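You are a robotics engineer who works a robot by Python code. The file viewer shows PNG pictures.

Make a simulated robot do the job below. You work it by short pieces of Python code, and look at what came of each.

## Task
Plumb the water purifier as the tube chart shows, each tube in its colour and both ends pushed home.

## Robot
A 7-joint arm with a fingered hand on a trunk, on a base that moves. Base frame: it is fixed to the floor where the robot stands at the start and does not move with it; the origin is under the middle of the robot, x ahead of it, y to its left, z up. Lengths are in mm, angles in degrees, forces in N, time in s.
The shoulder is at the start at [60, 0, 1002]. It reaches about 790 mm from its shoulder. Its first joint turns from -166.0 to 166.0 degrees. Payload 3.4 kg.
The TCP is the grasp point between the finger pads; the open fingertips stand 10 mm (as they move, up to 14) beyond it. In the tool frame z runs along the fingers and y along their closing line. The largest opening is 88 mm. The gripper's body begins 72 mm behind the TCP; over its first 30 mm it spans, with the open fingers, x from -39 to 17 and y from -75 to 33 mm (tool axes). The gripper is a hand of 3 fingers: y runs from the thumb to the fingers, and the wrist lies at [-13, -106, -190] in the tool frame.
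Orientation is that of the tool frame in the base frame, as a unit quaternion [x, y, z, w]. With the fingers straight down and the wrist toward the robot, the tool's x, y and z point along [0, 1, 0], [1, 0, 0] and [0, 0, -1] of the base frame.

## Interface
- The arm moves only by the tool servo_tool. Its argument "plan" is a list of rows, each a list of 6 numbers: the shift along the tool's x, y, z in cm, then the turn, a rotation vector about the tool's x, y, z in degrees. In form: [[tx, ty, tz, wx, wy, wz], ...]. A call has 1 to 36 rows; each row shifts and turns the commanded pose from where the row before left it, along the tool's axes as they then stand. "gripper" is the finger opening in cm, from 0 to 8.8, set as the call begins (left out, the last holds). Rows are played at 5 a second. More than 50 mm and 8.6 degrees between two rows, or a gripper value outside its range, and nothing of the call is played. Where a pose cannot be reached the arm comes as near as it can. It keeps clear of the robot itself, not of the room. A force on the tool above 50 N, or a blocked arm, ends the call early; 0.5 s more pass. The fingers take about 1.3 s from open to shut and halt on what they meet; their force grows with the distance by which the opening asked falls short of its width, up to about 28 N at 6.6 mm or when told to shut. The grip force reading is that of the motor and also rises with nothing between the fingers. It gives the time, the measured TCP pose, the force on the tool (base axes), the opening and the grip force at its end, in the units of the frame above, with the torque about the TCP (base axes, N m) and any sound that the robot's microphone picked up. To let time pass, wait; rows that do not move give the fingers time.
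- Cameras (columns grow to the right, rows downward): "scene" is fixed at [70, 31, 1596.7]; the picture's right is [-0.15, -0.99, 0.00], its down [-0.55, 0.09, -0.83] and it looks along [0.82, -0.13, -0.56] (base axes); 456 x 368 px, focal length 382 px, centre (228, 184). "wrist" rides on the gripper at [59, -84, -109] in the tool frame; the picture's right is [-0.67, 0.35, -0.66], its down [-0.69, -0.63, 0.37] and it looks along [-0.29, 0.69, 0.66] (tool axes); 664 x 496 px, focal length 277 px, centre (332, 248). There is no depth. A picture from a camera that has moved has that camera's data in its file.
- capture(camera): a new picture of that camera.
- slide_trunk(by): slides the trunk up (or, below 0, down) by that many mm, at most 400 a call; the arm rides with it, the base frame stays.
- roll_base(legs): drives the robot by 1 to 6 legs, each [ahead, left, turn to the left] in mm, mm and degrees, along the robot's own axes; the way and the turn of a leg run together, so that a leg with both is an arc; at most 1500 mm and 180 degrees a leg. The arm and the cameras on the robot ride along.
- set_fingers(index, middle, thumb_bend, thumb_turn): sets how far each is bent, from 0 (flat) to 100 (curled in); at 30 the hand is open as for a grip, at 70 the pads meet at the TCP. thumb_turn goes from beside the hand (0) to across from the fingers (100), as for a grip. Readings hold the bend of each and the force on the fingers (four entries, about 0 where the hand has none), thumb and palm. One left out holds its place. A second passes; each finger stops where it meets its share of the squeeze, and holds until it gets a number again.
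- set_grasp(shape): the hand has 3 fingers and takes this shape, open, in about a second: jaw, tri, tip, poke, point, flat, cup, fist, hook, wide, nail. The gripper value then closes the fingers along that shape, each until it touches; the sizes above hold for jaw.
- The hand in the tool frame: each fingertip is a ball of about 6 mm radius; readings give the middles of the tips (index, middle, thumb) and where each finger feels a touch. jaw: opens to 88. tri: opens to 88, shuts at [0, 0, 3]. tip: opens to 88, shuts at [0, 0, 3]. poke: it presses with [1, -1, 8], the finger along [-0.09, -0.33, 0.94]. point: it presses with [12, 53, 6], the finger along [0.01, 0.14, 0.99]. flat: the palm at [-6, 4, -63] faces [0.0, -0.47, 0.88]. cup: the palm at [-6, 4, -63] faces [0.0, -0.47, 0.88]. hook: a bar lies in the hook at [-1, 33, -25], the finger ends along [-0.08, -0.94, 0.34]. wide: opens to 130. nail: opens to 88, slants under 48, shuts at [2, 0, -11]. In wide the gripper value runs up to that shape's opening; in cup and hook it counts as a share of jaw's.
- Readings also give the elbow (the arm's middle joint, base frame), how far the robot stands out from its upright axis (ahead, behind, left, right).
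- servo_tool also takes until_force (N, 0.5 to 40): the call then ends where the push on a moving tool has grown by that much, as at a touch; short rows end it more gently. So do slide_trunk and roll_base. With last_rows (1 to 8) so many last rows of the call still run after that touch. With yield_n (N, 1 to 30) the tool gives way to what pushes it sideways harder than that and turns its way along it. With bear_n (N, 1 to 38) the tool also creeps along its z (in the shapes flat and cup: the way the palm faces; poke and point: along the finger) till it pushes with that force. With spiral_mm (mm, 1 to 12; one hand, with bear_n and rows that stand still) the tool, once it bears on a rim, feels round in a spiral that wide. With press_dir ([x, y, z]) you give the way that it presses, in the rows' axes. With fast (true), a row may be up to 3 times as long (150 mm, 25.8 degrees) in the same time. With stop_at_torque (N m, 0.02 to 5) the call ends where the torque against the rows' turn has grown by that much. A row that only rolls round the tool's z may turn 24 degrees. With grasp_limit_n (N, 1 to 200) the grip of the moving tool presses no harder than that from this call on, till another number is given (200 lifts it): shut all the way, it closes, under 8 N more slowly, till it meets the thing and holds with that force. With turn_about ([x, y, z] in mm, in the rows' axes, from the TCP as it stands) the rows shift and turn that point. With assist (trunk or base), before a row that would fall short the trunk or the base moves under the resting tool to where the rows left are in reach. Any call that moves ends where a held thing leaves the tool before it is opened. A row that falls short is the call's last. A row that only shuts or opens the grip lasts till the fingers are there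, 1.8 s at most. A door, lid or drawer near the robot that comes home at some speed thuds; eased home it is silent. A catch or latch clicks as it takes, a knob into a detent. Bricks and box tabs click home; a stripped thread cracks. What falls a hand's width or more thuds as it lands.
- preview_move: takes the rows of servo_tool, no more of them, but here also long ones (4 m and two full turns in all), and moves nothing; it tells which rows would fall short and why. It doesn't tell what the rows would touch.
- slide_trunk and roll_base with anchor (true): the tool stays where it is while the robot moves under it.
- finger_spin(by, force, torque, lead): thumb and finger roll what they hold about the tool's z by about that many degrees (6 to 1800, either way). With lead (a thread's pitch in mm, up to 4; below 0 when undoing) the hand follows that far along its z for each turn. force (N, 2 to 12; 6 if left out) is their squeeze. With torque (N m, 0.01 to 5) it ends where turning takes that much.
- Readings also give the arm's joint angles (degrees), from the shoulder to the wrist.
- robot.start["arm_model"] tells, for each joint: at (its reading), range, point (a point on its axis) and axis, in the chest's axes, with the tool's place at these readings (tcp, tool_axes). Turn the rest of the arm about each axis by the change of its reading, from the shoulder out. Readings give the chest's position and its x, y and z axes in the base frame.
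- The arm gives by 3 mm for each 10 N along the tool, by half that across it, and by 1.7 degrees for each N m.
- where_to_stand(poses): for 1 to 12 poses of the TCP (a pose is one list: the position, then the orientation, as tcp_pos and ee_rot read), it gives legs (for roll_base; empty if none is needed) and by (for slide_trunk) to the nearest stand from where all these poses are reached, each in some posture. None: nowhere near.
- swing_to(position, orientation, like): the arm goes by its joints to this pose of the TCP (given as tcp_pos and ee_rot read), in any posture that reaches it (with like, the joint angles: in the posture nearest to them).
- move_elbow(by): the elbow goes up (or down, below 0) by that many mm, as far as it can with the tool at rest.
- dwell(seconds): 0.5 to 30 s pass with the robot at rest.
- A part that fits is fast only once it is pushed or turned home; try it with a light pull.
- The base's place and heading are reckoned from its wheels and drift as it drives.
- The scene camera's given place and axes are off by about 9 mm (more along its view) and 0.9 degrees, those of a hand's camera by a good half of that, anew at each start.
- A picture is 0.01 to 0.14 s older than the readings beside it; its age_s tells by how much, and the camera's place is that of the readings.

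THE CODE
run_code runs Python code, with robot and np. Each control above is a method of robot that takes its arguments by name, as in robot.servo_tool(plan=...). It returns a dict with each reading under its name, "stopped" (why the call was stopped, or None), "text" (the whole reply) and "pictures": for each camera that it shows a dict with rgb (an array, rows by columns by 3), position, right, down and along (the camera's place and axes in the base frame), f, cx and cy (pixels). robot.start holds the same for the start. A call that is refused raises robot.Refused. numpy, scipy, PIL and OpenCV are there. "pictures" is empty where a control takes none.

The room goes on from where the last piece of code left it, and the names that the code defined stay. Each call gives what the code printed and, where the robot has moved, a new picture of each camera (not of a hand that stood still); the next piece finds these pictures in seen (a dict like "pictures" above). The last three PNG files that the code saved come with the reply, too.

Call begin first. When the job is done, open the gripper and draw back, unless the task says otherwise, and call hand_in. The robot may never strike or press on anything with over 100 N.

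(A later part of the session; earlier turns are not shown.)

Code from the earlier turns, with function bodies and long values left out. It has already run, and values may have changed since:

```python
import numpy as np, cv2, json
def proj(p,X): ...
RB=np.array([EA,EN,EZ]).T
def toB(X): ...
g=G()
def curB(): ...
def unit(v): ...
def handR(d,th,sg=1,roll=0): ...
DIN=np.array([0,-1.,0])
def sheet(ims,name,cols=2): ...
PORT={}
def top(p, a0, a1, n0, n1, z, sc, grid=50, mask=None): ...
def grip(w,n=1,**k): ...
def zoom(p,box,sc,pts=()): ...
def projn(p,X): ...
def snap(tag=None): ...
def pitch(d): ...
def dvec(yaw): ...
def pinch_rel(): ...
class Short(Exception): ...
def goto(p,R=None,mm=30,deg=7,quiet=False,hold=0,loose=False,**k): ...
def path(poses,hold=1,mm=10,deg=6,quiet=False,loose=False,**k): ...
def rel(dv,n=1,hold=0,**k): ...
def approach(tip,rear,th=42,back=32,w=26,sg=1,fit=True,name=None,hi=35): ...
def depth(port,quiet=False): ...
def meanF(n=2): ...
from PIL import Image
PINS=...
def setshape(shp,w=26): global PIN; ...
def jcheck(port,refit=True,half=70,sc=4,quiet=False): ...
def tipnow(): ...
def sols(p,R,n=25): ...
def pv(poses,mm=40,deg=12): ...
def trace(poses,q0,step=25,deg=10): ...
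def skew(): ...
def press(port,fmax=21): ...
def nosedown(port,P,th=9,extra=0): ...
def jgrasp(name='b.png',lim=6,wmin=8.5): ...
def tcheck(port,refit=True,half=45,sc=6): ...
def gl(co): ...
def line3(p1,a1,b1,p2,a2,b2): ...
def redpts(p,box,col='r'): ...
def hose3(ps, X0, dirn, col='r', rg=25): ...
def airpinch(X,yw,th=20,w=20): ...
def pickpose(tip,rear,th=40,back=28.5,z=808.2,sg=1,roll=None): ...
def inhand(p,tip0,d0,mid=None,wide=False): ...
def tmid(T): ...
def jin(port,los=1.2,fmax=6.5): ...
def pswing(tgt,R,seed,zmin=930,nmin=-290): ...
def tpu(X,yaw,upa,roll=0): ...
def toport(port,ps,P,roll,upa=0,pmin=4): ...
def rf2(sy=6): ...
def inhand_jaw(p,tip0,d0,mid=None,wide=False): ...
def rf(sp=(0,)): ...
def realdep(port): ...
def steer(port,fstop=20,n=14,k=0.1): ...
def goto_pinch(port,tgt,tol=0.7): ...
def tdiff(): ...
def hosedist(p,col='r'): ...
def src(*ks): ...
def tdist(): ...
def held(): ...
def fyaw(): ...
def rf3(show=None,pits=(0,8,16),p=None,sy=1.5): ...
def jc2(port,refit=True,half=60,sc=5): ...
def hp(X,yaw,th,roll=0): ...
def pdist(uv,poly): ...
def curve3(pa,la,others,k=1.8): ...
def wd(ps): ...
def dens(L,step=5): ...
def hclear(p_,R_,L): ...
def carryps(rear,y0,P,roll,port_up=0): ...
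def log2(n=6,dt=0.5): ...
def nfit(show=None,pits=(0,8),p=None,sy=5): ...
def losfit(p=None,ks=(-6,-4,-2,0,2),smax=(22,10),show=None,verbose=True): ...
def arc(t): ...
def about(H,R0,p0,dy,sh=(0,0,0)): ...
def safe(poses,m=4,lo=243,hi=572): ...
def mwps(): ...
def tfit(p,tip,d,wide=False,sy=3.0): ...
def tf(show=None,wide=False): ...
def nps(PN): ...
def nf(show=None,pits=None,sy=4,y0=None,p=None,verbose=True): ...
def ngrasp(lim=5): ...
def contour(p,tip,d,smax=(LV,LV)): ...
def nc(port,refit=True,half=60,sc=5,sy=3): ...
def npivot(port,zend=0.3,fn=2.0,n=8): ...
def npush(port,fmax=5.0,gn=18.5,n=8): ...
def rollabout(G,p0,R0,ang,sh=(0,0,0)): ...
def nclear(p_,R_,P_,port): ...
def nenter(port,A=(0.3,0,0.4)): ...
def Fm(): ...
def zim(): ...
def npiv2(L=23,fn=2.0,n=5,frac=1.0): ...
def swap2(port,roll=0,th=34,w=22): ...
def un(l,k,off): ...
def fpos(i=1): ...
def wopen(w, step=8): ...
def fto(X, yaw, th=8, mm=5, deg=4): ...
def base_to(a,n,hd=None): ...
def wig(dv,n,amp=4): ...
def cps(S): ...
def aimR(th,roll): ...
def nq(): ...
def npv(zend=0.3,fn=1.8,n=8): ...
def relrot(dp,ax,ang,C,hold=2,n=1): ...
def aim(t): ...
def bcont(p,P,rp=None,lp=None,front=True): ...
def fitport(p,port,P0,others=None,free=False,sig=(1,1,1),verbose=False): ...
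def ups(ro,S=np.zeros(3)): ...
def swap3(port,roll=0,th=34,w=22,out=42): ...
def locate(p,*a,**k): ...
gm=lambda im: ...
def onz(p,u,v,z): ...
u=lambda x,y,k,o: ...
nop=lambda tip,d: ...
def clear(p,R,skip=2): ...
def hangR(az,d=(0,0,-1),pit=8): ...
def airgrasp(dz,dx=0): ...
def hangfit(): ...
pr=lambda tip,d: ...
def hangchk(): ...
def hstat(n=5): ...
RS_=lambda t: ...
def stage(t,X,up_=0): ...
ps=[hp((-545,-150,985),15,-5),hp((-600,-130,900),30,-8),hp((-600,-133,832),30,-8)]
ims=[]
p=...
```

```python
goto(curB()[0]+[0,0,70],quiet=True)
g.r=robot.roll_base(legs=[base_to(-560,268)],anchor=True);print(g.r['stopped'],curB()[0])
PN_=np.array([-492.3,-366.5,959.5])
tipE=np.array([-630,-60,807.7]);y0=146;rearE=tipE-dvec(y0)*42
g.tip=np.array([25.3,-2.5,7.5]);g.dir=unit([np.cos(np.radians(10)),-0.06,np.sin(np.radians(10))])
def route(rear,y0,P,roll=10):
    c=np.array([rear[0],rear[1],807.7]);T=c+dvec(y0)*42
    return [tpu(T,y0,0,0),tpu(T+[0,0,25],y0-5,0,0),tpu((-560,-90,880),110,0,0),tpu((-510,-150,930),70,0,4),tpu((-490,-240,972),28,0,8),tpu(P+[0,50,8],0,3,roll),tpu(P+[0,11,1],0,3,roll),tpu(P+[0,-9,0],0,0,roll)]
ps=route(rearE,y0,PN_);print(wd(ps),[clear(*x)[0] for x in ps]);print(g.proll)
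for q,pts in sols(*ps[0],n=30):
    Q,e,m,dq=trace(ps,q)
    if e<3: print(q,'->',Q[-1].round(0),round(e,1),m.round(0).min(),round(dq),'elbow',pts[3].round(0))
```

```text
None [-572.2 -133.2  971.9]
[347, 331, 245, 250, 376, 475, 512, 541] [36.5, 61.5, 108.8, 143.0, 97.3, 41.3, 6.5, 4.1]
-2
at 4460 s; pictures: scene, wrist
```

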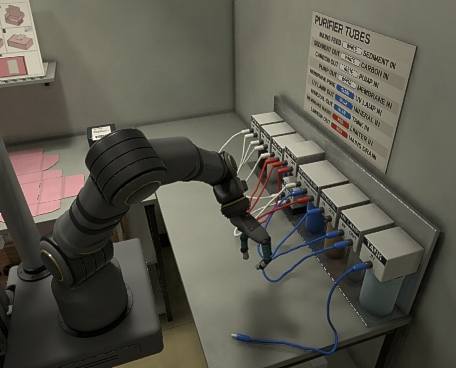

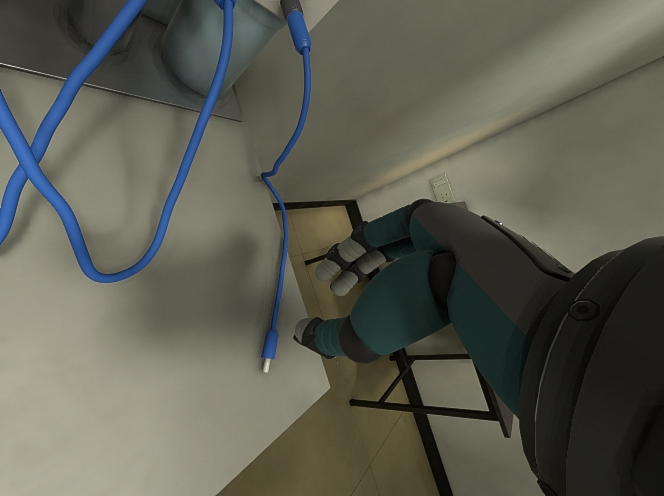

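```python
p=snap();t_=onz(p,266.5,372,807.7);r_=onz(p,273,330,807.7);print(t_,r_)
def route(rear,y0,P,roll=10):
    c=np.array([rear[0],rear[1],807.7]);T=c+dvec(y0)*42
    return [tpu(T,y0,0,0),tpu(T+[0,0,25],y0-5,0,0),tpu((-590,-130,900),110,0,0),tpu((-530,-200,950),70,0,4),tpu((-495,-265,975),28,0,8),tpu(P+[0,50,8],0,3,roll),tpu(P+[0,11,1],0,3,roll),tpu(P+[0,-9,0],0,0,roll)]
ps=route(rearE,y0,PN_);print(wd(ps))
S=sols(*ps[0],n=40)
for q,pts in S:
    es=[round(trace(ps[:k],q)[1]) for k in range(2,len(ps)+1)]
    print(q,es,'elbow',pts[3].round(0))
print('port')
for q,pts in sols(*ps[-1],n=20):
    rp=ps[::-1];es=[round(trace(rp[:k],q)[1]) for k in range(2,len(ps)+1)]
    print(q,es,'elbow',pts[3].round(0))
```

```text
[-626.8  -58.8  807.7] [-651.2  -95.5  807.7]
[347, 331, 292, 301, 399, 475, 512, 541]
[ 79.  55.  44. 120.   2.  30. -96.] [0, 0, 0, 0, 0, 0, 0] elbow [-777.  144. 1236.]
[104.  95.  72. 120. -70.  54. -46.] [0, 0, 0, 0, 0, 0, 0] elbow [-818.  242. 1073.]
[  57.   44.   21.  120.   40.   36. -126.] [0, 0, 0, 0, 0, 0, 0] elbow [-723.   88. 1272.]
[ 96.  76.  63. 120. 133. -39. 122.] [0, 0, 211, 470, 490, 490, 490] elbow [-817.  208. 1154.]
[ -93.  -63. -127.  120.  -21.   31.  -78.] [0, 0, 0, 0, 0, 0, 57] elbow [-799.  172. 1207.]
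[  15.   44.  -22.  120. -108.  -57.   36.] [0, 0, 0, 155, 288, 312, 337] elbow [-626.   17. 1271.]
[  12.   45.  -25.  120. -106.  -59.   35.] [0, 0, 0, 155, 288, 312, 337] elbow [-617.   11. 1268.]
[ -93.  -63. -127.  120.  -21.   32.  -78.] [0, 0, 0, 0, 0, 0, 57] elbow [-799.  172. 1206.]
[  12.   45.  -25.  120. -106.  -59.   35.] [0, 0, 0, 155, 288, 312, 337] elbow [-618.   12. 1268.]
[ -93.  -63. -127.  120.  -21.   32.  -78.] [0, 0, 0, 0, 0, 0, 57] elbow [-799.  172. 1206.]
[ -86.  -73. -119.  120.  138.  -37.  118.] [0, 0, 714, 722, 745, 745, 745] elbow [-814.  201. 1166.]
[   3.   49.  -35.  120. -100.  -65.   33.] [0, 0, 0, 155, 288, 312, 337] elbow [-590.   -4. 1255.]
[ 161.  -68.  122.  120.   98.   88. -147.] [0, 0, 0, 0, 0, 0, 0] elbow [-508.  -36. 1184.]
[ 87.  63.  53. 120. -21.  32. -78.] [0, 0, 0, 0, 0, 0, 0] elbow [-799.  172. 1206.]
[ 161.  -68.  122.  120.   98.   88. -147.] [0, 0, 0, 0, 0, 0, 0] elbow [-508.  -36. 1184.]
[ -86.  -73. -119.  120.  138.  -37.  118.] [0, 0, 714, 722, 745, 745, 745] elbow [-814.  201. 1166.]
[ -93.  -63. -127.  120.  -21.   32.  -78.] [0, 0, 0, 0, 0, 0, 57] elbow [-799.  172. 1207.]
[  18.   43.  -19.  120. -110.  -55.   36.] [0, 0, 0, 155, 288, 312, 337] elbow [-633.   21. 1273.]
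[  19.   43.  -18.  120. -110.  -55.   36.] [0, 0, 0, 155, 288, 312, 337] elbow [-635.   22. 1273.]
[  50.   42.   14.  120.   47.   39. -131.] [0, 0, 0, 0, 0, 0, 0] elbow [-708.   75. 1276.]
[  10.   46.  -28.  120. -104.  -60.   34.] [0, 0, 0, 155, 288, 312, 337] elbow [-610.    7. 1265.]
port
[138. -71. 112.  53.  34.  76.  96.] [0, 0, 0, 0, 0, 0, 0] elbow [-415.    2. 1177.]
[ 136.  -78.  100.   53. -133.  -80.  -89.] [0, 0, 0, 0, 904, 904, 904] elbow [-406.    2. 1156.]
[-36.  62. -45.  53.  11.  73. 105.] [0, 0, 0, 0, 0, 0, 0] elbow [-440.   -1. 1206.]
[138. -71. 112.  53.  34.  76.  96.] [0, 0, 0, 0, 0, 0, 0] elbow [-415.    2. 1177.]
[ -45.   80.  -85.   53. -127.  -82.  -90.] [0, 0, 0, 0, 323, 529, 538] elbow [-404.    2. 1147.]
[ 136.  -78.  100.   53. -133.  -80.  -89.] [0, 0, 0, 0, 904, 904, 904] elbow [-406.    2. 1156.]
[138. -71. 112.  53.  34.  76.  96.] [0, 0, 0, 0, 0, 0, 0] elbow [-415.    2. 1177.]
[-33.  60. -38.  53.   4.  72. 107.] [0, 0, 0, 0, 0, 0, 0] elbow [-448.   -3. 1212.]
[-29.  58. -28.  53.  -5.  72. 111.] [0, 0, 0, 0, 0, 0, 0] elbow [-461.   -6. 1220.]
at 4460 s; pictures: none, as the robot has not moved
```

```python
goto([-620,-130,1030],quiet=True);print(g.r['joint angles'])
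tgt,R=hp((-650,-100,1010),146,11)
ok=pswing(tgt,R,[79,50,44,120,2,40,-96]);print(ok,g.r['joint angles'])
```

```text
[80.8, 31.7, 99.4, 126.3, 108.6, -79.7, -73.9]
[ 77.  16.  46. 115.  29.  65. -98.] 0.0 min [-649.9 -276.1 1011.9] max [-618.  -100.8 1040.9]
worst clearance (92.7, 2, 0)
t 4464.3 B [-649.5 -101.1 1011.9] F [ 0.8 -0.3 -0.3] w 24.9 ff 0.1 q [ 76.  17.  45. 114.  28.  65. -99.] 
True [75.8, 16.6, 44.9, 114.3, 28.4, 65.4, -98.6]
at 4464 s; pictures: scene, wrist
```

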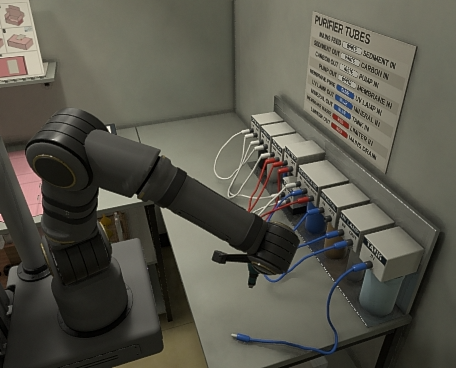

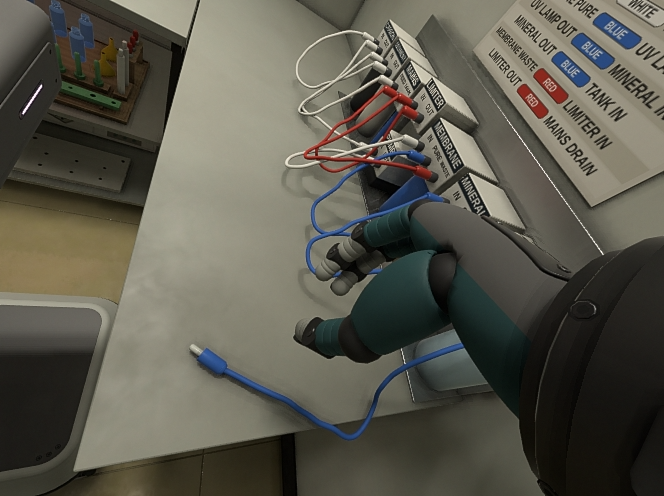

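```python
p=snap();t_=onz(p,191,347,807.7);r_=onz(p,226,372,807.7);print(t_,r_,np.degrees(np.arctan2((t_-r_)[0],-(t_-r_)[1])))
grip(11,2,grasp_limit_n=200)
ps=route(r_,146,PN_);dry=[tpu(t_+[0,0,60],146,0,0)]+ps[2:6]+[tpu(PN_+[0,28,1],0,3,10)]
print(wd(dry));t0=g.r['time'];path(safe(dry),mm=25,deg=8,hold=2);print('took',g.r['time']-t0,toB(g.r['elbow']))
p=snap();f=locate(p,minres=0.35,rng=10);print(f(PORT['No']) if f else None)
P_,x,c=fitport(p,'No',PN_,others=['Ni','Ui'],sig=(3,3,2));print(P_,c);print(fitport(p,'No',P_,sig=(1.5,1.5,1.5)))
cc=proj(p,P_);box=(int(cc[0]-70),int(cc[1]-50),int(cc[0]+70),int(cc[1]+50));im=gm(zoom(p,box,5)).copy()
for uv in (projn(p,g.pX)+0.5-box[:2])*5-0.5: cv2.circle(im,(int(round(uv[0])),int(round(uv[1]))),1,(255,0,255),-1)
Image.fromarray(im).save('a.png')
```

```text
[-627.1  -60.5  807.7] [-653.7  -96.9  807.7] 143.8077419839296
[332, 292, 301, 399, 475, 495]
t 4473.0 B [-495.  -312.1  964.8] F [-0.3 -0.2  0.5] w 9.3 ff 0.0 q [-53.  62. -65.  75.  27.  64.  97.] 
took 7.399999999999636 [-389.3   43.6 1215.9]
locate 3 feat; cost 4.7 shift [-7.3 -0.3  1.4] rot [ 0.2 -0.2 -0.5]
[-493.3 -366.6  961.1]
[-493.5 -366.5  959.5] 16.879613662990813
(array([-493.5, -366.5,  959.5]), array([-0., -0., -0.,  0.,  0.]), np.float64(16.793063016770056))
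at 4473 s; pictures: scene, wrist, a.png
```

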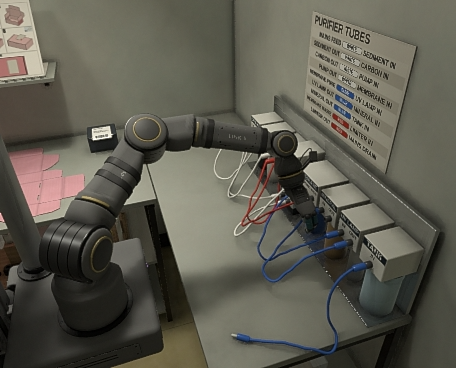

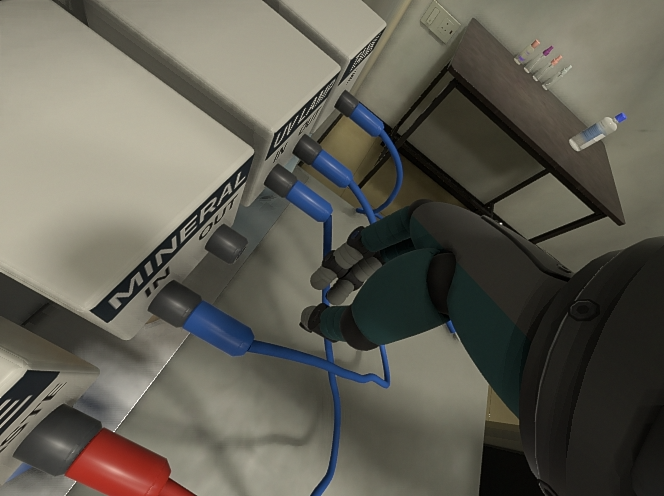

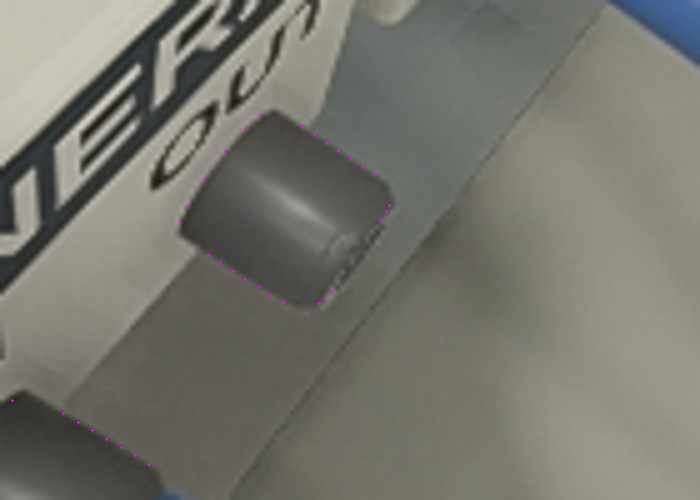

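```python
PN_=np.array([-493.4,-366.5,960.0]);g.shift=np.array([-7.,0,0.3])
path(safe(dry[::-1][1:]),mm=25,deg=8,hold=1)
setshape('tri',24)
try: approach(t_,r_,th=11,back=25.5,name='c.png',hi=25,w=24)
except Short as e: print(e)
print(g.pl,g.r['fingertips'],g.r['joint angles'])
```

```text
t 4479.1 B [-640.6  -83.7  868.5] F [ 1.  -0.5 -0.1] w 9.3 ff 0.1 q [ 88.  49.  56. 123.  -3.  36. -86.] 
clear (35.1, 5, 'table') (60.1, 5, 'table')
t 4481.4 B [-643.1  -83.6  824.9] F [-0.3  0.1  0.1] w 22.3 ff 0.0 q [ 84.  58.  50. 119.  -7.  34. -90.] 
fit [-625.4  -60.1  807.6] [35.  45.4 -0.2] 8.3
(array([-625.4,  -60.1,  807.6]), array([ 0.6,  0.8, -0. ]), 11, 25.5, 1) [[7.3, 17.7, 3.1], [-7.5, 18.0, 2.5], [0.9, -18.3, 3.5]] [84.3, 57.6, 49.7, 119.4, -6.7, 34.0, -89.8]
at 4481 s; pictures: scene, wrist, c.png
```

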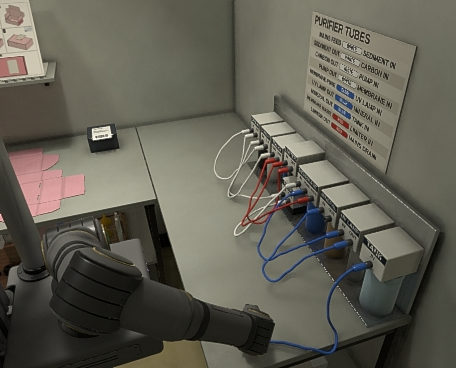

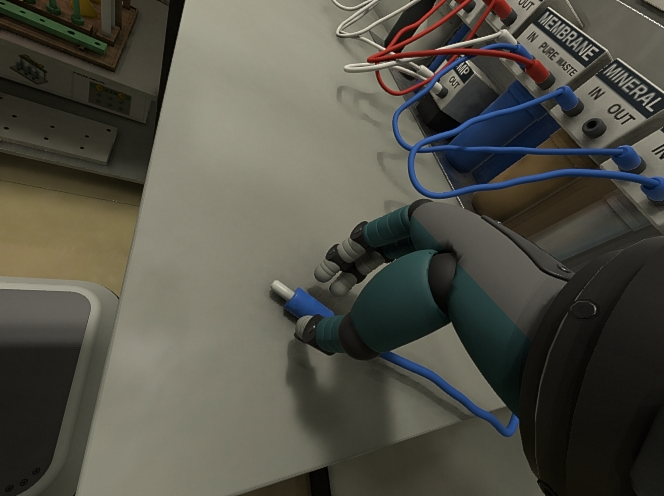

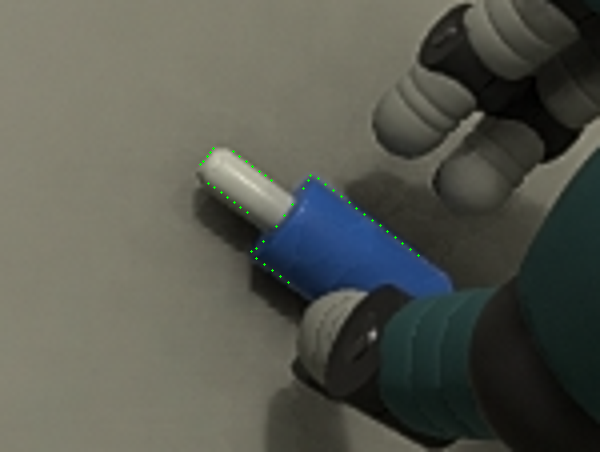

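```python
r=jgrasp(lim=8,wmin=4);print(r,g.tip,pitch(g.dir),g.jmid,tdist(),g.r.get('touch'),g.r['fingertips'],curB()[0])
```

```text
[ 2.   0.5 -1.5] [808.7 806.5 805.7]
down t 4484.4 w 22.8 ff 0.0 [0.0, 0.2, 0.1, 0.1, 0.9] touch [None, None, [-4.0, -20.1, 10.2]] tips [7.3, 17.7, 3.1] [0.9, -18.3, 3.5] stopped in row 7: the force on the tool changed by as much as was asked; the commanded pose now lies on the row's line, as far along as the tool got
shut t 4485.7 w 11.8 ff 7.7 [3.5, 3.6, 0.1, 0.1, 6.9] touch [[6.7, 7.2, 4.0], [-8.2, 8.0, 2.8], [-0.8, -7.2, 3.5]] tips [7.1, 11.1, 3.4] [-0.2, -12.8, 2.0] 
on table: tip [24.6 -3.6  6.8] pitch 11.1 yaw -4.2 c 12.5
touch [ 7.3  6.9  3.9 -8.2  7.8  3.7  0.3 -7.2  2.5] yaw -3.3 mid [-0.1  0.1  3.2] axis there [ 0.  -1.8  2. ]
inhand [23.7 -3.2  7.8] 13.5 c 10.3 w 11.8 ff 8.1
True [23.7 -3.2  7.8] 13.5 [ 0.  -1.8  2. ] 24.2 [[7.7, 7.0, 3.9], [-8.0, 8.4, 3.5], [0.0, -7.6, 2.9]] [[7.1, 11.1, 3.4], [-7.7, 11.8, 3.8], [-0.2, -12.8, 2.0]] [-639.4  -79.4  820.4]
at 4487 s; pictures: scene, wrist, b.png
```

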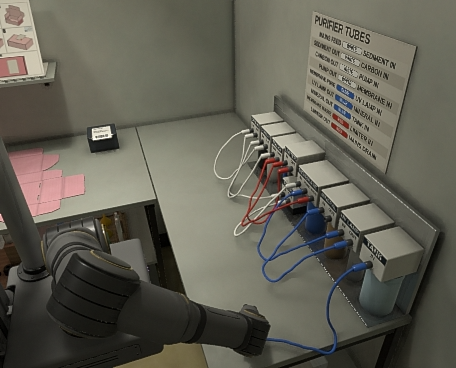

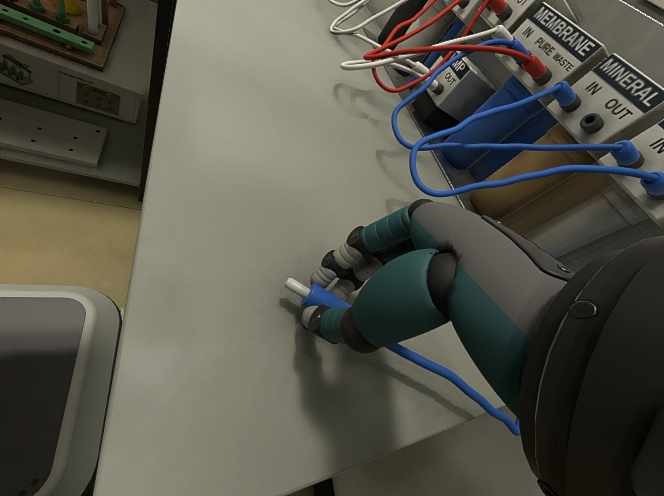

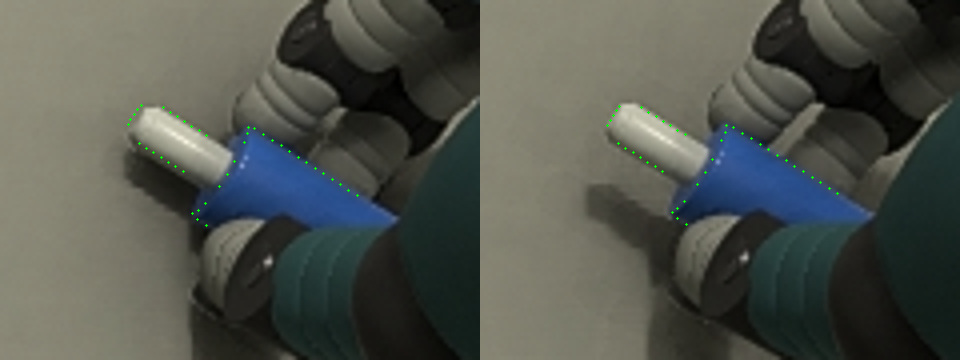

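```python
g.P0=PN_.copy();g.P=PN_.copy()
T=tipnow();ps=[tpu(T+[0,0,15],140,0,0)]+route(r_,143,PN_)[2:5]+[tpu(PN_+[0,45,6],0,3,10),tpu(PN_+[0,24,1],0,3,10)]
path(safe(ps),mm=25,deg=8,hold=1)
im=jcheck('No');Image.fromarray(im).save('b.png');ok=None
if held() and g.c<18 and pitch(g.dir)>1.5:
    goto(*tpu(g.P+[0.5,11,1],0,3,10),mm=6,hold=1,quiet=True);im=jcheck('No');Image.fromarray(im).save('b.png')
    print('clear at depth',clear(*tpu(g.P+[0,-8,0],0,3,10)))
    if held() and g.c<18 and pitch(g.dir)>0.5: ok=jin('No',los=1.4,fmax=6.5)
print(ok,g.dep,held())
```

```text
t 4493.5 B [-497.  -318.   961.1] F [-0.4 -0.   1. ] w 11.8 ff 8.1 q [-54.  61. -65.  77.  26.  60.  99.] 
off [-0.7 22.8  1.9] dir [0.  2.6] | hand [23.8 -3.7  8.4] 13.9 c 13.9 | P [-493.7 -366.1  958.3] 17.8 | F [-0.4 -0.   1. ] ff 8.1 w 11.8 
off [ 0.4 11.4  1.3] dir [-0.  4.] | hand [24.2 -3.7  7.9] 12.7 c 11.8 | P [-492.9 -365.7  959.5] 18.2 | F [ 0.6 -0.4 -0.3] ff 7.9 w 11.8 
clear at depth (5.9, 3, 40)
off [1.3 7.8 2.3] dir [1.1 5.3] | hand [23.7 -4.5  7.3] 11.5 c 9.6 | P [-493.  -366.9  958. ] 19.6 | F [ 0.7 -0.5  0.3] ff 8.3 w 10.9 
off [0.8 2.6 1.8] dir [1.5 4.8] | hand [23.7 -4.7  7.5] 12.0 c 8.8 | P [-492.6 -366.2  958.3] 4.1 | F [ 0.1 -0.4  0.4] ff 7.6 w 10.9 
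off [0.5 2.5 1. ] dir [1.1 4. ] | hand [23.9 -4.3  7.9] 12.8 c 7.1 | P [-492.6 -366.3  958.2] 4.4 | F [0.7 0.2 0.5] ff 7.7 w 11.3 
off [1.1 0.7 0.9] dir [1.1 4. ] | hand [23.7 -4.5  7.5] 12.8 c 0 | P [-493.  -364.7  959.1] 4.5 | F [-0.1  0.2 -0.1] ff 8.4 w 11.3 
off [1.8 0.1 1.2] dir [1.1 4. ] | hand [23.7 -4.5  7.5] 12.8 c 0 | P [-493.5 -366.6  958.6] 4.5 | F [-0.3  0.1  0.4] ff 8.2 w 11.3 
off [ 1.8 -0.1  1.4] dir [1.1 4. ] | hand [23.7 -4.5  7.5] 12.8 c 0 | P [-493.5 -366.6  958.5] 4.5 | F [0.2 1.6 0.3] ff 7.7 w 11.0 
off [ 1.6 -1.1  1.5] dir [0.9 3.9] | hand [23.7 -4.5  7.5] 12.8 c 0 | P [-492.6 -365.8  958.3] 4.2 | F [-0.1  3.2  1.1] ff 7.5 w 11.0 
off [ 1.2 -1.8  1.7] dir [0.9 3.9] | hand [23.7 -4.5  7.5] 12.8 c 0 | P [-493.3 -365.5  958.6] 3.7 | F [0.7 3.6 1.2] ff 7.6 w 11.1 
on the rim?
probe (np.float64(0.7446062827823388), np.float64(1.7480164426117586)) tip [-490.8 -370.3  963.1] in by 3.1 F [-1.1  2.9  0.8] w 10.2 7.8
probe (np.float64(0.7446062827823388), np.float64(1.7480164426117586))
off [ 2.  -3.8  3.3] dir [0.9 3.9] | hand [23.7 -4.5  7.5] 12.8 c 0 | P [-492.7 -366.5  959.8] 2.7 | F [-1.1  2.9  0.8] ff 7.8 w 10.2 
off [ 1.9 -4.6  3.5] dir [0.9 3.9] | hand [23.7 -4.5  7.5] 12.8 c 0 | P [-493.1 -365.3  957.9] 4.1 | F [-1.4  4.1  1. ] ff 7.8 w 10.2 
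off [ 1.6 -5.4  3.7] dir [0.9 3.9] | hand [23.7 -4.5  7.5] 12.8 c 0 | P [-493.1 -365.4  959.1] 3.0 | F [-0.6  5.1  0.6] ff 7.6 w 9.8 
off [ 1.5 -5.9  3.9] dir [0.9 3.9] | hand [23.7 -4.5  7.5] 12.8 c 0 | P [-494.  -366.4  959.1] 3.4 | F [-1.   7.2  0.7] ff 8.0 w 9.8 
True 5.924527671954763 True
at 4507 s; pictures: scene, wrist, b.png, a.png
```

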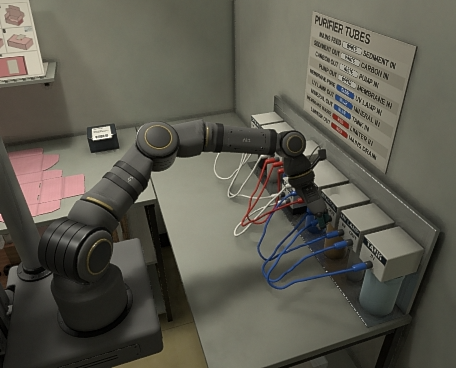

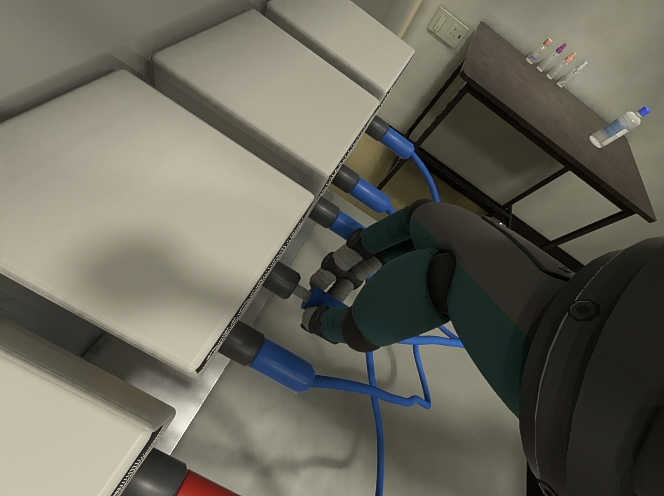

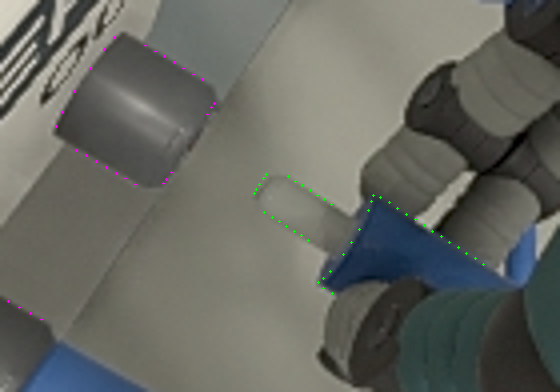

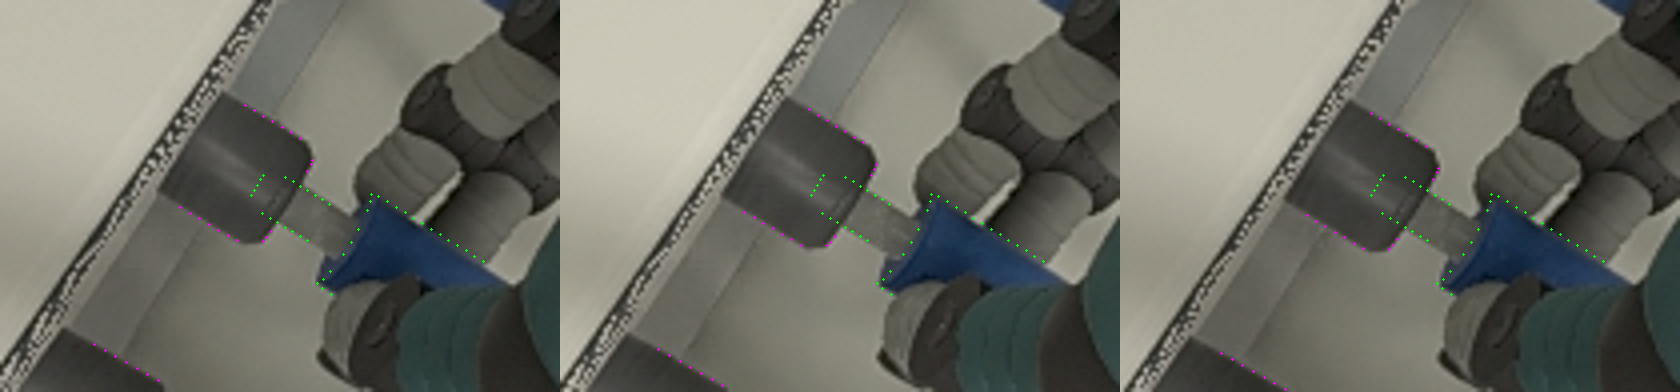

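```python
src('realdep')
p=snap();Image.fromarray(gm(zoom(p,(255,255,345,325),12))).save('a.png')
try: print(realdep('No'))
except Exception as e: print(e)
print(g.r['touch'],g.r['fingertips'],tdist(),meanF(1))
```

```text
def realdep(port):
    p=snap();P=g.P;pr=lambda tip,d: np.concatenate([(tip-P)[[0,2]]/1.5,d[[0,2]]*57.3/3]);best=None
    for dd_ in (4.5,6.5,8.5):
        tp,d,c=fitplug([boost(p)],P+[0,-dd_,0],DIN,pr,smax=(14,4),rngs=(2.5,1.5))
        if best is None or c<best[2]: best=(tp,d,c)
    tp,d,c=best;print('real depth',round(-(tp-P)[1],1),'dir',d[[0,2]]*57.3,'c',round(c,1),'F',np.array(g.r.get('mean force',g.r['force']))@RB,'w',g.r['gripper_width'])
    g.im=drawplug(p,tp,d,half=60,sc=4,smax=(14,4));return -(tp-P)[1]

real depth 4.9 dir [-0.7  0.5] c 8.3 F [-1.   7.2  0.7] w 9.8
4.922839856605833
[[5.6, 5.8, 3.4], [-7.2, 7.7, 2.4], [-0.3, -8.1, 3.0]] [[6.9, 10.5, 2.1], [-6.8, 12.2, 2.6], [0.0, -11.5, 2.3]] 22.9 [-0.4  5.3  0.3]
at 4508 s; pictures: scene, wrist, a.png
```

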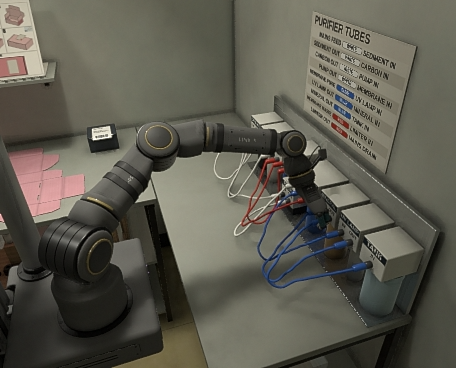

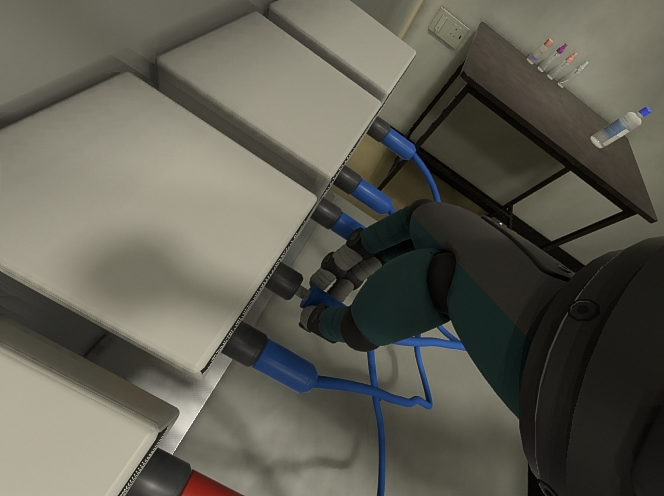

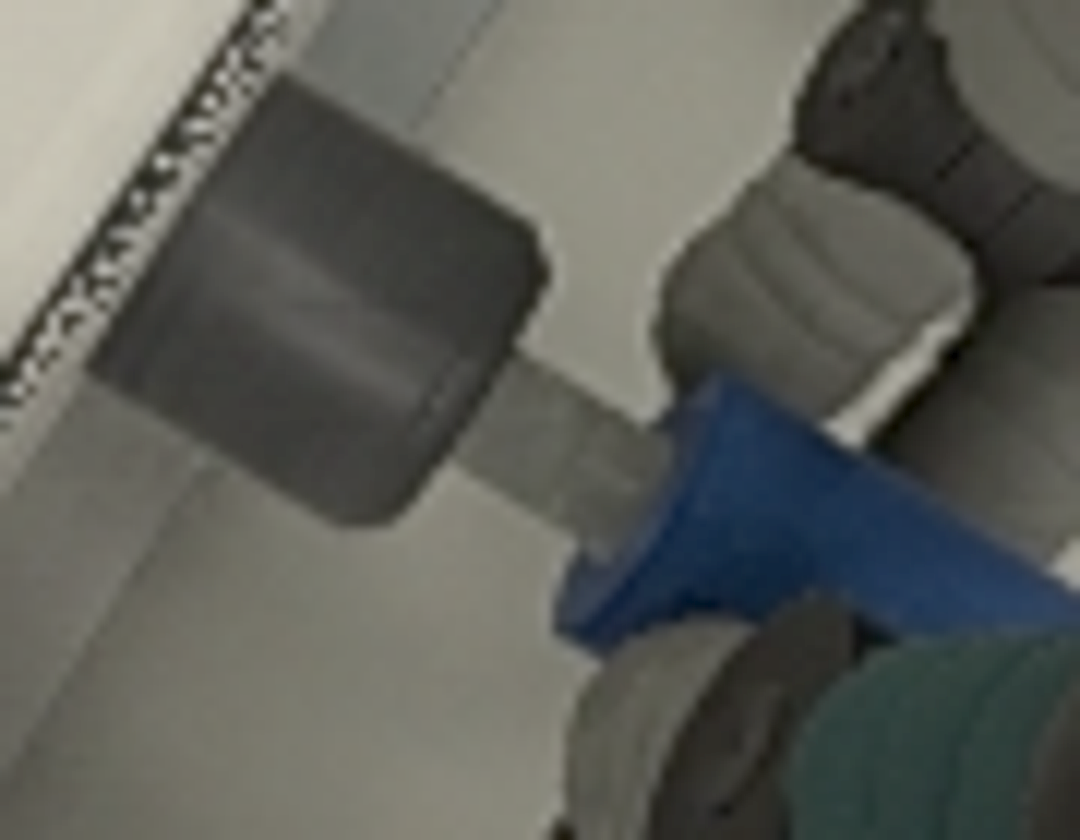

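```python
for i in range(5):
    F=np.array(g.r['mean force'])@RB;corr=np.clip(F*[0.3,0,0.3],-0.4,0.4)*(np.abs(F)>0.7)
    rel(corr+[0,-1.1,0],1,3);dp=realdep('No');F=np.array(g.r['mean force'])@RB;print('   td',tdist(),g.r['touch'][:3])
    if dp>6.6 or F[1]>8.8 or not held(): break
g.F=F;Image.fromarray(gm(g.im)).save('a.png')
```

```text
real depth 4.6 dir [-1.3  0. ] c 4.1 F [-0.2  5.5  0.4] w 9.7
   td 23.1 [[7.2, 7.7, 3.9], [-7.4, 8.4, 1.9], [1.3, -8.2, 3.5]]
real depth 5.0 dir [-0.8  0.3] c 6.4 F [-0.6  6.   0.5] w 9.7
   td 22.3 [[7.4, 7.4, 3.8], [-6.6, 7.0, 2.3], [1.0, -8.6, 2.7]]
real depth 8.1 dir [-2.5  0.6] c 6.0 F [-0.   6.9  1.3] w 9.6
   td 22.9 [[7.1, 5.8, 4.6], [-8.6, 7.5, 1.6], [0.3, -8.3, 3.3]]
at 4510 s; pictures: scene, wrist, a.png
```

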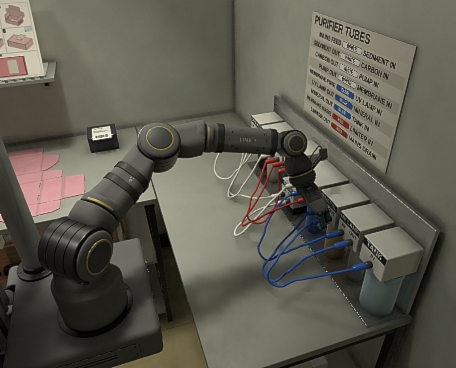

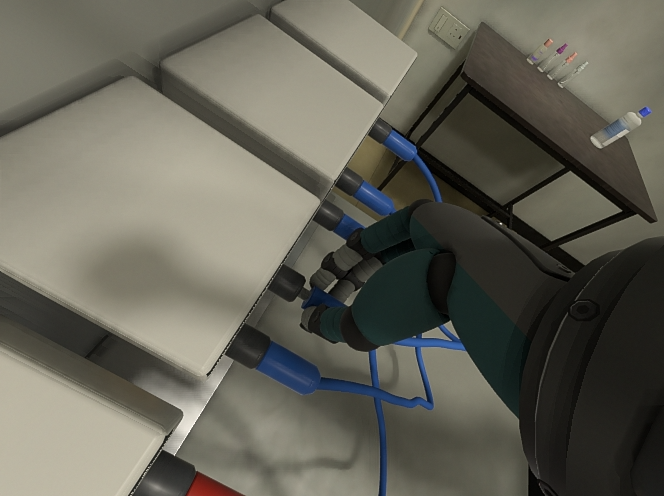

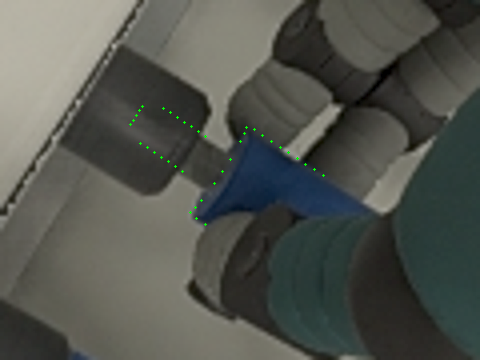

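```python
g.P=np.array([-493.3,-366.2,959.3]);PT_=PINS['tip']
for th in (30,34,38):
    print(th,[(ro,clear(g.P+[0.5,24,-1]-handR(DIN,th,1,ro)@PT_,handR(DIN,th,1,ro))[0],clear(g.P+[0.5,17,-1]-handR(DIN,th,1,ro)@PT_,handR(DIN,th,1,ro))[0]) for ro in (5,10,15,20,25)])
R=handR(DIN,34,1,15);ps=[(curB()[0]+[0,20,70],curB()[1]),(g.P+[0,65,65],R),(g.P+[0,17,0]-R@PT_,R)];print(wd(ps));pv(ps)
```

```text
30 [(5, 2.1, 1.2), (10, 4.7, 4.0), (15, 6.6, 6.5), (20, 5.2, 5.0), (25, 4.4, 1.6)]
34 [(5, 1.8, 0.4), (10, 4.3, 3.1), (15, 6.9, 5.9), (20, 5.6, 5.2), (25, 4.9, 2.2)]
38 [(5, 1.6, -0.5), (10, 4.0, 2.2), (15, 6.5, 4.9), (20, 6.2, 5.5), (25, 5.6, 3.3)]
[513, 424, 459]
every row is in reach
fingertips at the last pose, as now bent (base frame): [[782.0, -320.0, 959.0], [780.0, -308.0, 951.0], [803.0, -310.0, 961.0]]
at 4510 s; pictures: scene, wrist
```

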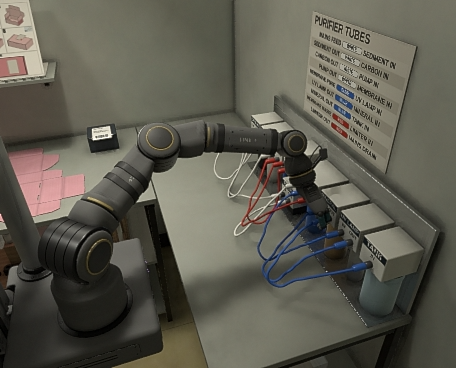

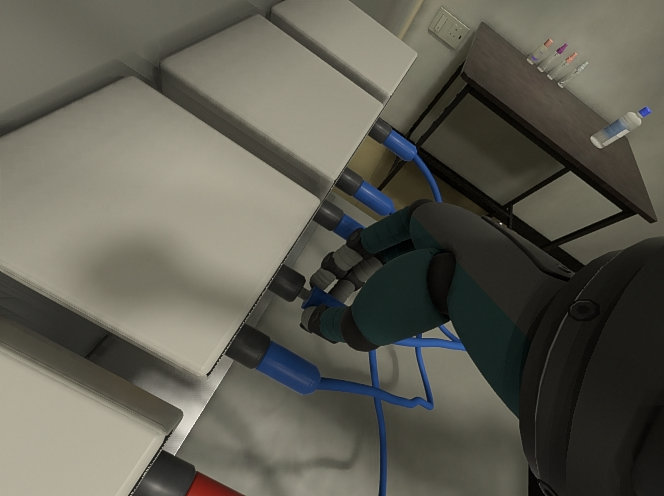

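```python
swap3('No',16,34,out=26);print(g.dep,g.sdir)
goto_pinch('No',[0.6,32.5-g.dep,-1.2]);grip(0,4,grasp_limit_n=20);print(tdist(),meanF());depth('No');Image.fromarray(g.im).save('a.png')
```

```text
open 35.3 [0.0, 0.0, 0.1, 0.1, 0.0]
P [-493.4 -367.5  959.3] True
seat [-0.2 -6.  -0. ] [ -0.4 -57.3   1.1] 9.3
6.0427610328382 [-0. -1.  0.]
pinch at [ 1.  25.1 -1.1]
21.5 [-1.6  0.8  0.2]
   depth 6.3 lat [0. 0.] dir [-0.4  1.4] c 6.1 F [-1.6  0.8  0.2] w 4.6 20.2
at 4525 s; pictures: scene, wrist, b.png, a.png
```

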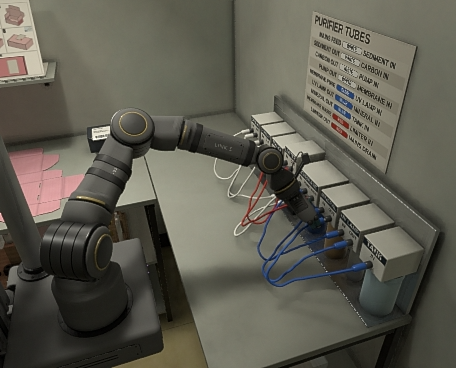

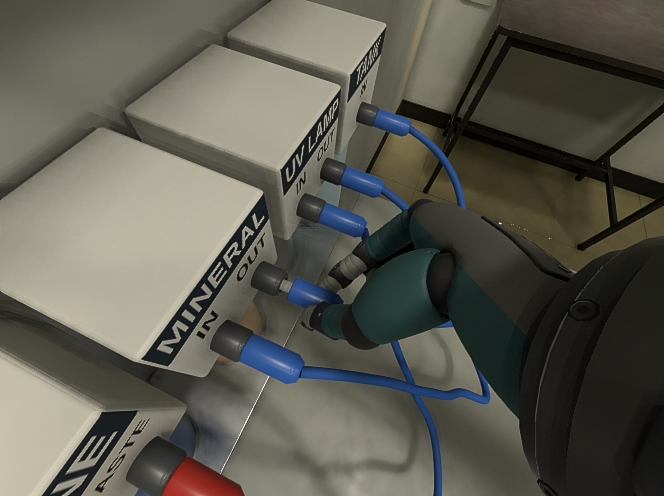

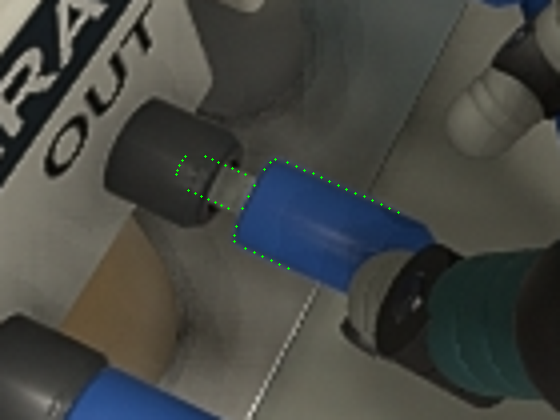

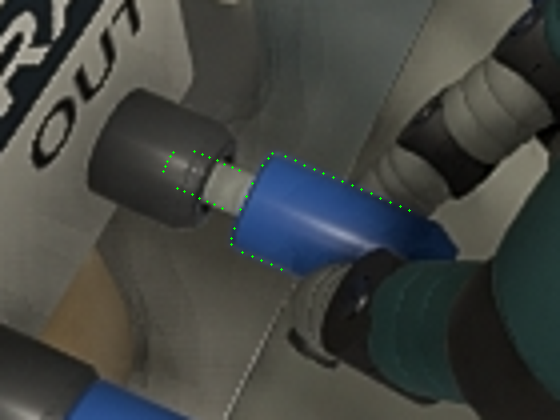

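```python
print(g.r['touch'],g.r['fingertips'])
ok=press('No');print(ok,g.dep,tdist())
```

```text
[[-0.7, 7.9, 4.0], None, [-0.1, -7.3, 2.3]] [[0.2, 9.5, 3.8], [-6.7, -1.9, -48.6], [0.0, -10.4, 2.6]]
[-1.2  0.6  0.1]
   depth 5.9 lat [-0. -0.] dir [-1.1 -0.3] c 6.3 F [-1.2  0.6  0.1] w 4.6 20.3 
  dep 6.0 dir [-0.3  0.2] F [-0.4  2.7  0. ] pinch [ 0.  24.8 -0.9] w 4.9 19.2 
  dep 6.4 dir [0.8 1.6] F [-0.2  5.7 -0.2] pinch [-0.2 24.3 -1.2] w 5.4 19.8 
  dep 6.2 dir [ 0.9 -0.3] F [0.2 8.3 0. ] pinch [-0.6 23.7 -0.8] w 5.4 19.7 
  dep 6.4 dir [1.5 0. ] F [ 0.1 10.4 -0.3] pinch [-0.8 23.  -0.5] w 5.4 20.2 
   depth 6.3 lat [ 0.1 -0. ] dir [ 1.8 -1.2] c 6.6 F [-0.4 11.1  0.3] w 4.7 27.9 
  dep 6.6 dir [ 0.5 -1.5] F [-0.1 12.3 -0.4] pinch [-0.3 22.6 -0.7] w 5.0 27.9 
  dep 7.2 dir [ 0.7 -1. ] F [-0.4 14.8  0. ] pinch [-0.3 21.6 -0.9] w 5.0 28.4 
  dep 7.5 dir [1.2 0.1] F [ 0.7 18.2 -0.1] pinch [-0.4 21.1 -1. ] w 5.0 28.5 
  dep 7.5 dir [1.6 0.8] F [-0.1 16.6  1.7] pinch [-0.4 18.8 -0.5] w 4.4 27.7 
  dep 7.4 dir [ 1.3 -0.2] F [-0.3 17.1  1. ] pinch [-0.4 17.9 -0.2] w 4.4 27.9 
  dep 7.5 dir [1.4 0.1] F [ 0.2 18.6  2.1] pinch [-0.4 16.7 -0.1] w 4.4 28.0 
  dep 7.5 dir [ 1.4 -0.3] F [-0.3 20.   1.6] pinch [-0.4 15.6  0.4] w 4.2 28.2 
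  dep 7.5 dir [1.7 0.3] F [ 1.7 20.9  1. ] pinch [-0.5 14.5  0.8] w 4.2 27.5 
  dep 7.8 dir [1.9 0.5] F [ 0.5 22.2  0.7] pinch [-0.4 13.   1.2] w 4.1 27.8 
False 7.813307382762389 19.8
at 4537 s; pictures: scene, wrist, a.png
```

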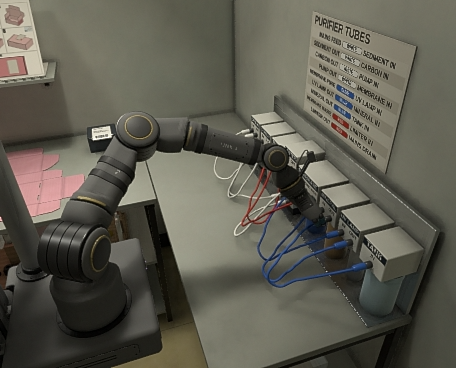

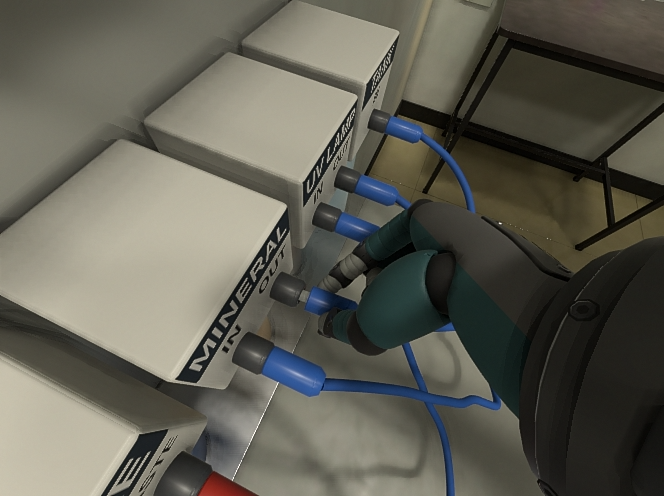

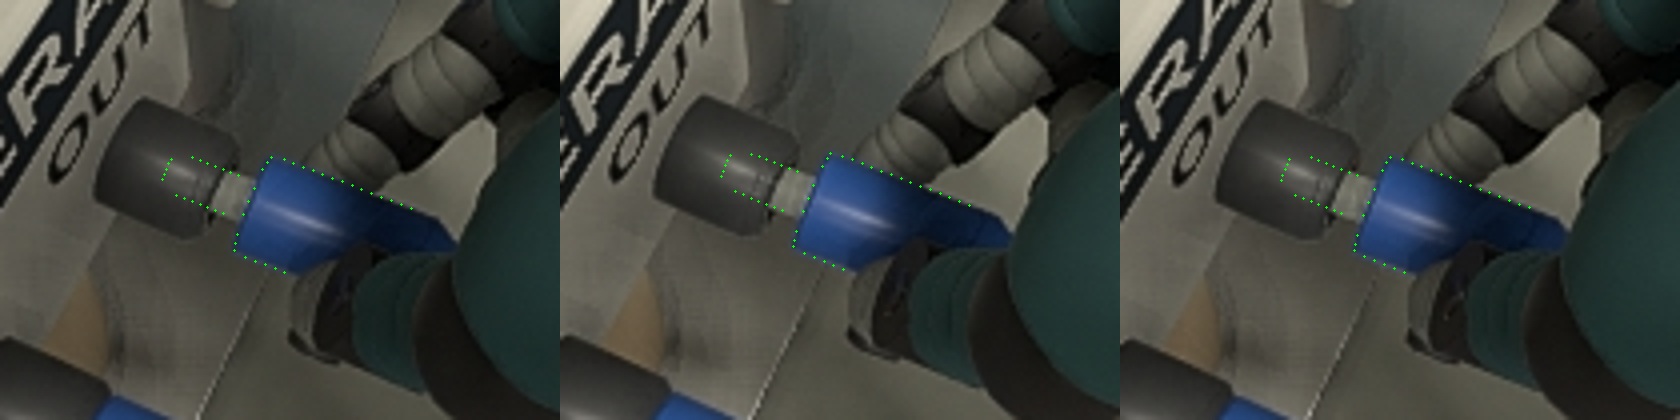

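```python
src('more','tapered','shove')
rel([0,g.F[1]*0.42,0],4,1);print(meanF());grip(20,3,grasp_limit_n=200);rel([0,6,0],2,1)
depth('No');Image.fromarray(g.im).save('a.png');print(pinch_rel(),g.r['fingertips'])
```

```text
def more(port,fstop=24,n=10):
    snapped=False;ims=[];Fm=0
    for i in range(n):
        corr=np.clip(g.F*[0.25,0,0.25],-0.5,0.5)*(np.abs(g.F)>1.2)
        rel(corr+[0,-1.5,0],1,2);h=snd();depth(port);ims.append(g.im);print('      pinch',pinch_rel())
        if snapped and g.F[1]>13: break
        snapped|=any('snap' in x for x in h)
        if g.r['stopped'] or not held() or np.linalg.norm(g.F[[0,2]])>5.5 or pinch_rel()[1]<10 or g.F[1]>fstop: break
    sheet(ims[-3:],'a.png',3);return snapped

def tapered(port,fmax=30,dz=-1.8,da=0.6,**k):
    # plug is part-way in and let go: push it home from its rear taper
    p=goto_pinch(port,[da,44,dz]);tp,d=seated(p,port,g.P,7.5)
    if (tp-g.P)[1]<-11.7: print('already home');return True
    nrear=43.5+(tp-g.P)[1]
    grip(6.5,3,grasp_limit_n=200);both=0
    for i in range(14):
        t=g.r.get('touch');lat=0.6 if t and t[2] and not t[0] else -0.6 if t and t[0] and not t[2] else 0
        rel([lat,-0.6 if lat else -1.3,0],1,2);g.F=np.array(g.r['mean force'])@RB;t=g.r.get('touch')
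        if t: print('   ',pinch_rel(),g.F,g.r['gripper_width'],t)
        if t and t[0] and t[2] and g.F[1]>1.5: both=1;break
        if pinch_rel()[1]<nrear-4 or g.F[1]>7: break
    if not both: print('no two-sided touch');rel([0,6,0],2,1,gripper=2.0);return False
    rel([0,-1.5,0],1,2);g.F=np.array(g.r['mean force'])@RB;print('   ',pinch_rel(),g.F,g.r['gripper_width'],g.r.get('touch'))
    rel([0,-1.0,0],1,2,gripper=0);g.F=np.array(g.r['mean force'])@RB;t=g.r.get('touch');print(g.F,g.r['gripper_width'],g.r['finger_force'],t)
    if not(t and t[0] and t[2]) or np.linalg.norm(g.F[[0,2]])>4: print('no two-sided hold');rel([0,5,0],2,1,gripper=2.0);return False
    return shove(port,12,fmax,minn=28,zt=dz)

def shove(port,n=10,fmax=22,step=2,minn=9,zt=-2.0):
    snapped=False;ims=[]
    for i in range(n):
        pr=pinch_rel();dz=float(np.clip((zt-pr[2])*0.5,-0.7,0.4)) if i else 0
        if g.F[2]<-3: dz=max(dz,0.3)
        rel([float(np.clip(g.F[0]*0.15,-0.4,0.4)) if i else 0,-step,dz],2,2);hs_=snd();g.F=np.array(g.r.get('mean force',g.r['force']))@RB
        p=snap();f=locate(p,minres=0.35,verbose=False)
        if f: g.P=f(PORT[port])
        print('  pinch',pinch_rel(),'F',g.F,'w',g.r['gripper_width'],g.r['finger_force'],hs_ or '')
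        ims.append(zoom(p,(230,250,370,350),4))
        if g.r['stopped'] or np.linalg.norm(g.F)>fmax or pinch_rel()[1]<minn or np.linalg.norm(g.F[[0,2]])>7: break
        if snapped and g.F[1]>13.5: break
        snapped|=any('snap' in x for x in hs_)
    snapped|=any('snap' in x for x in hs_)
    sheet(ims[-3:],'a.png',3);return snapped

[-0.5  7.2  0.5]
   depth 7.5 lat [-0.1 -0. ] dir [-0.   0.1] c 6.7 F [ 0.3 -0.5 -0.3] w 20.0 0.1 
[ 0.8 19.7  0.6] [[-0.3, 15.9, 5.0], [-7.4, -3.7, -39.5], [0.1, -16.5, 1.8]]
at 4542 s; pictures: scene, wrist, a.png
```

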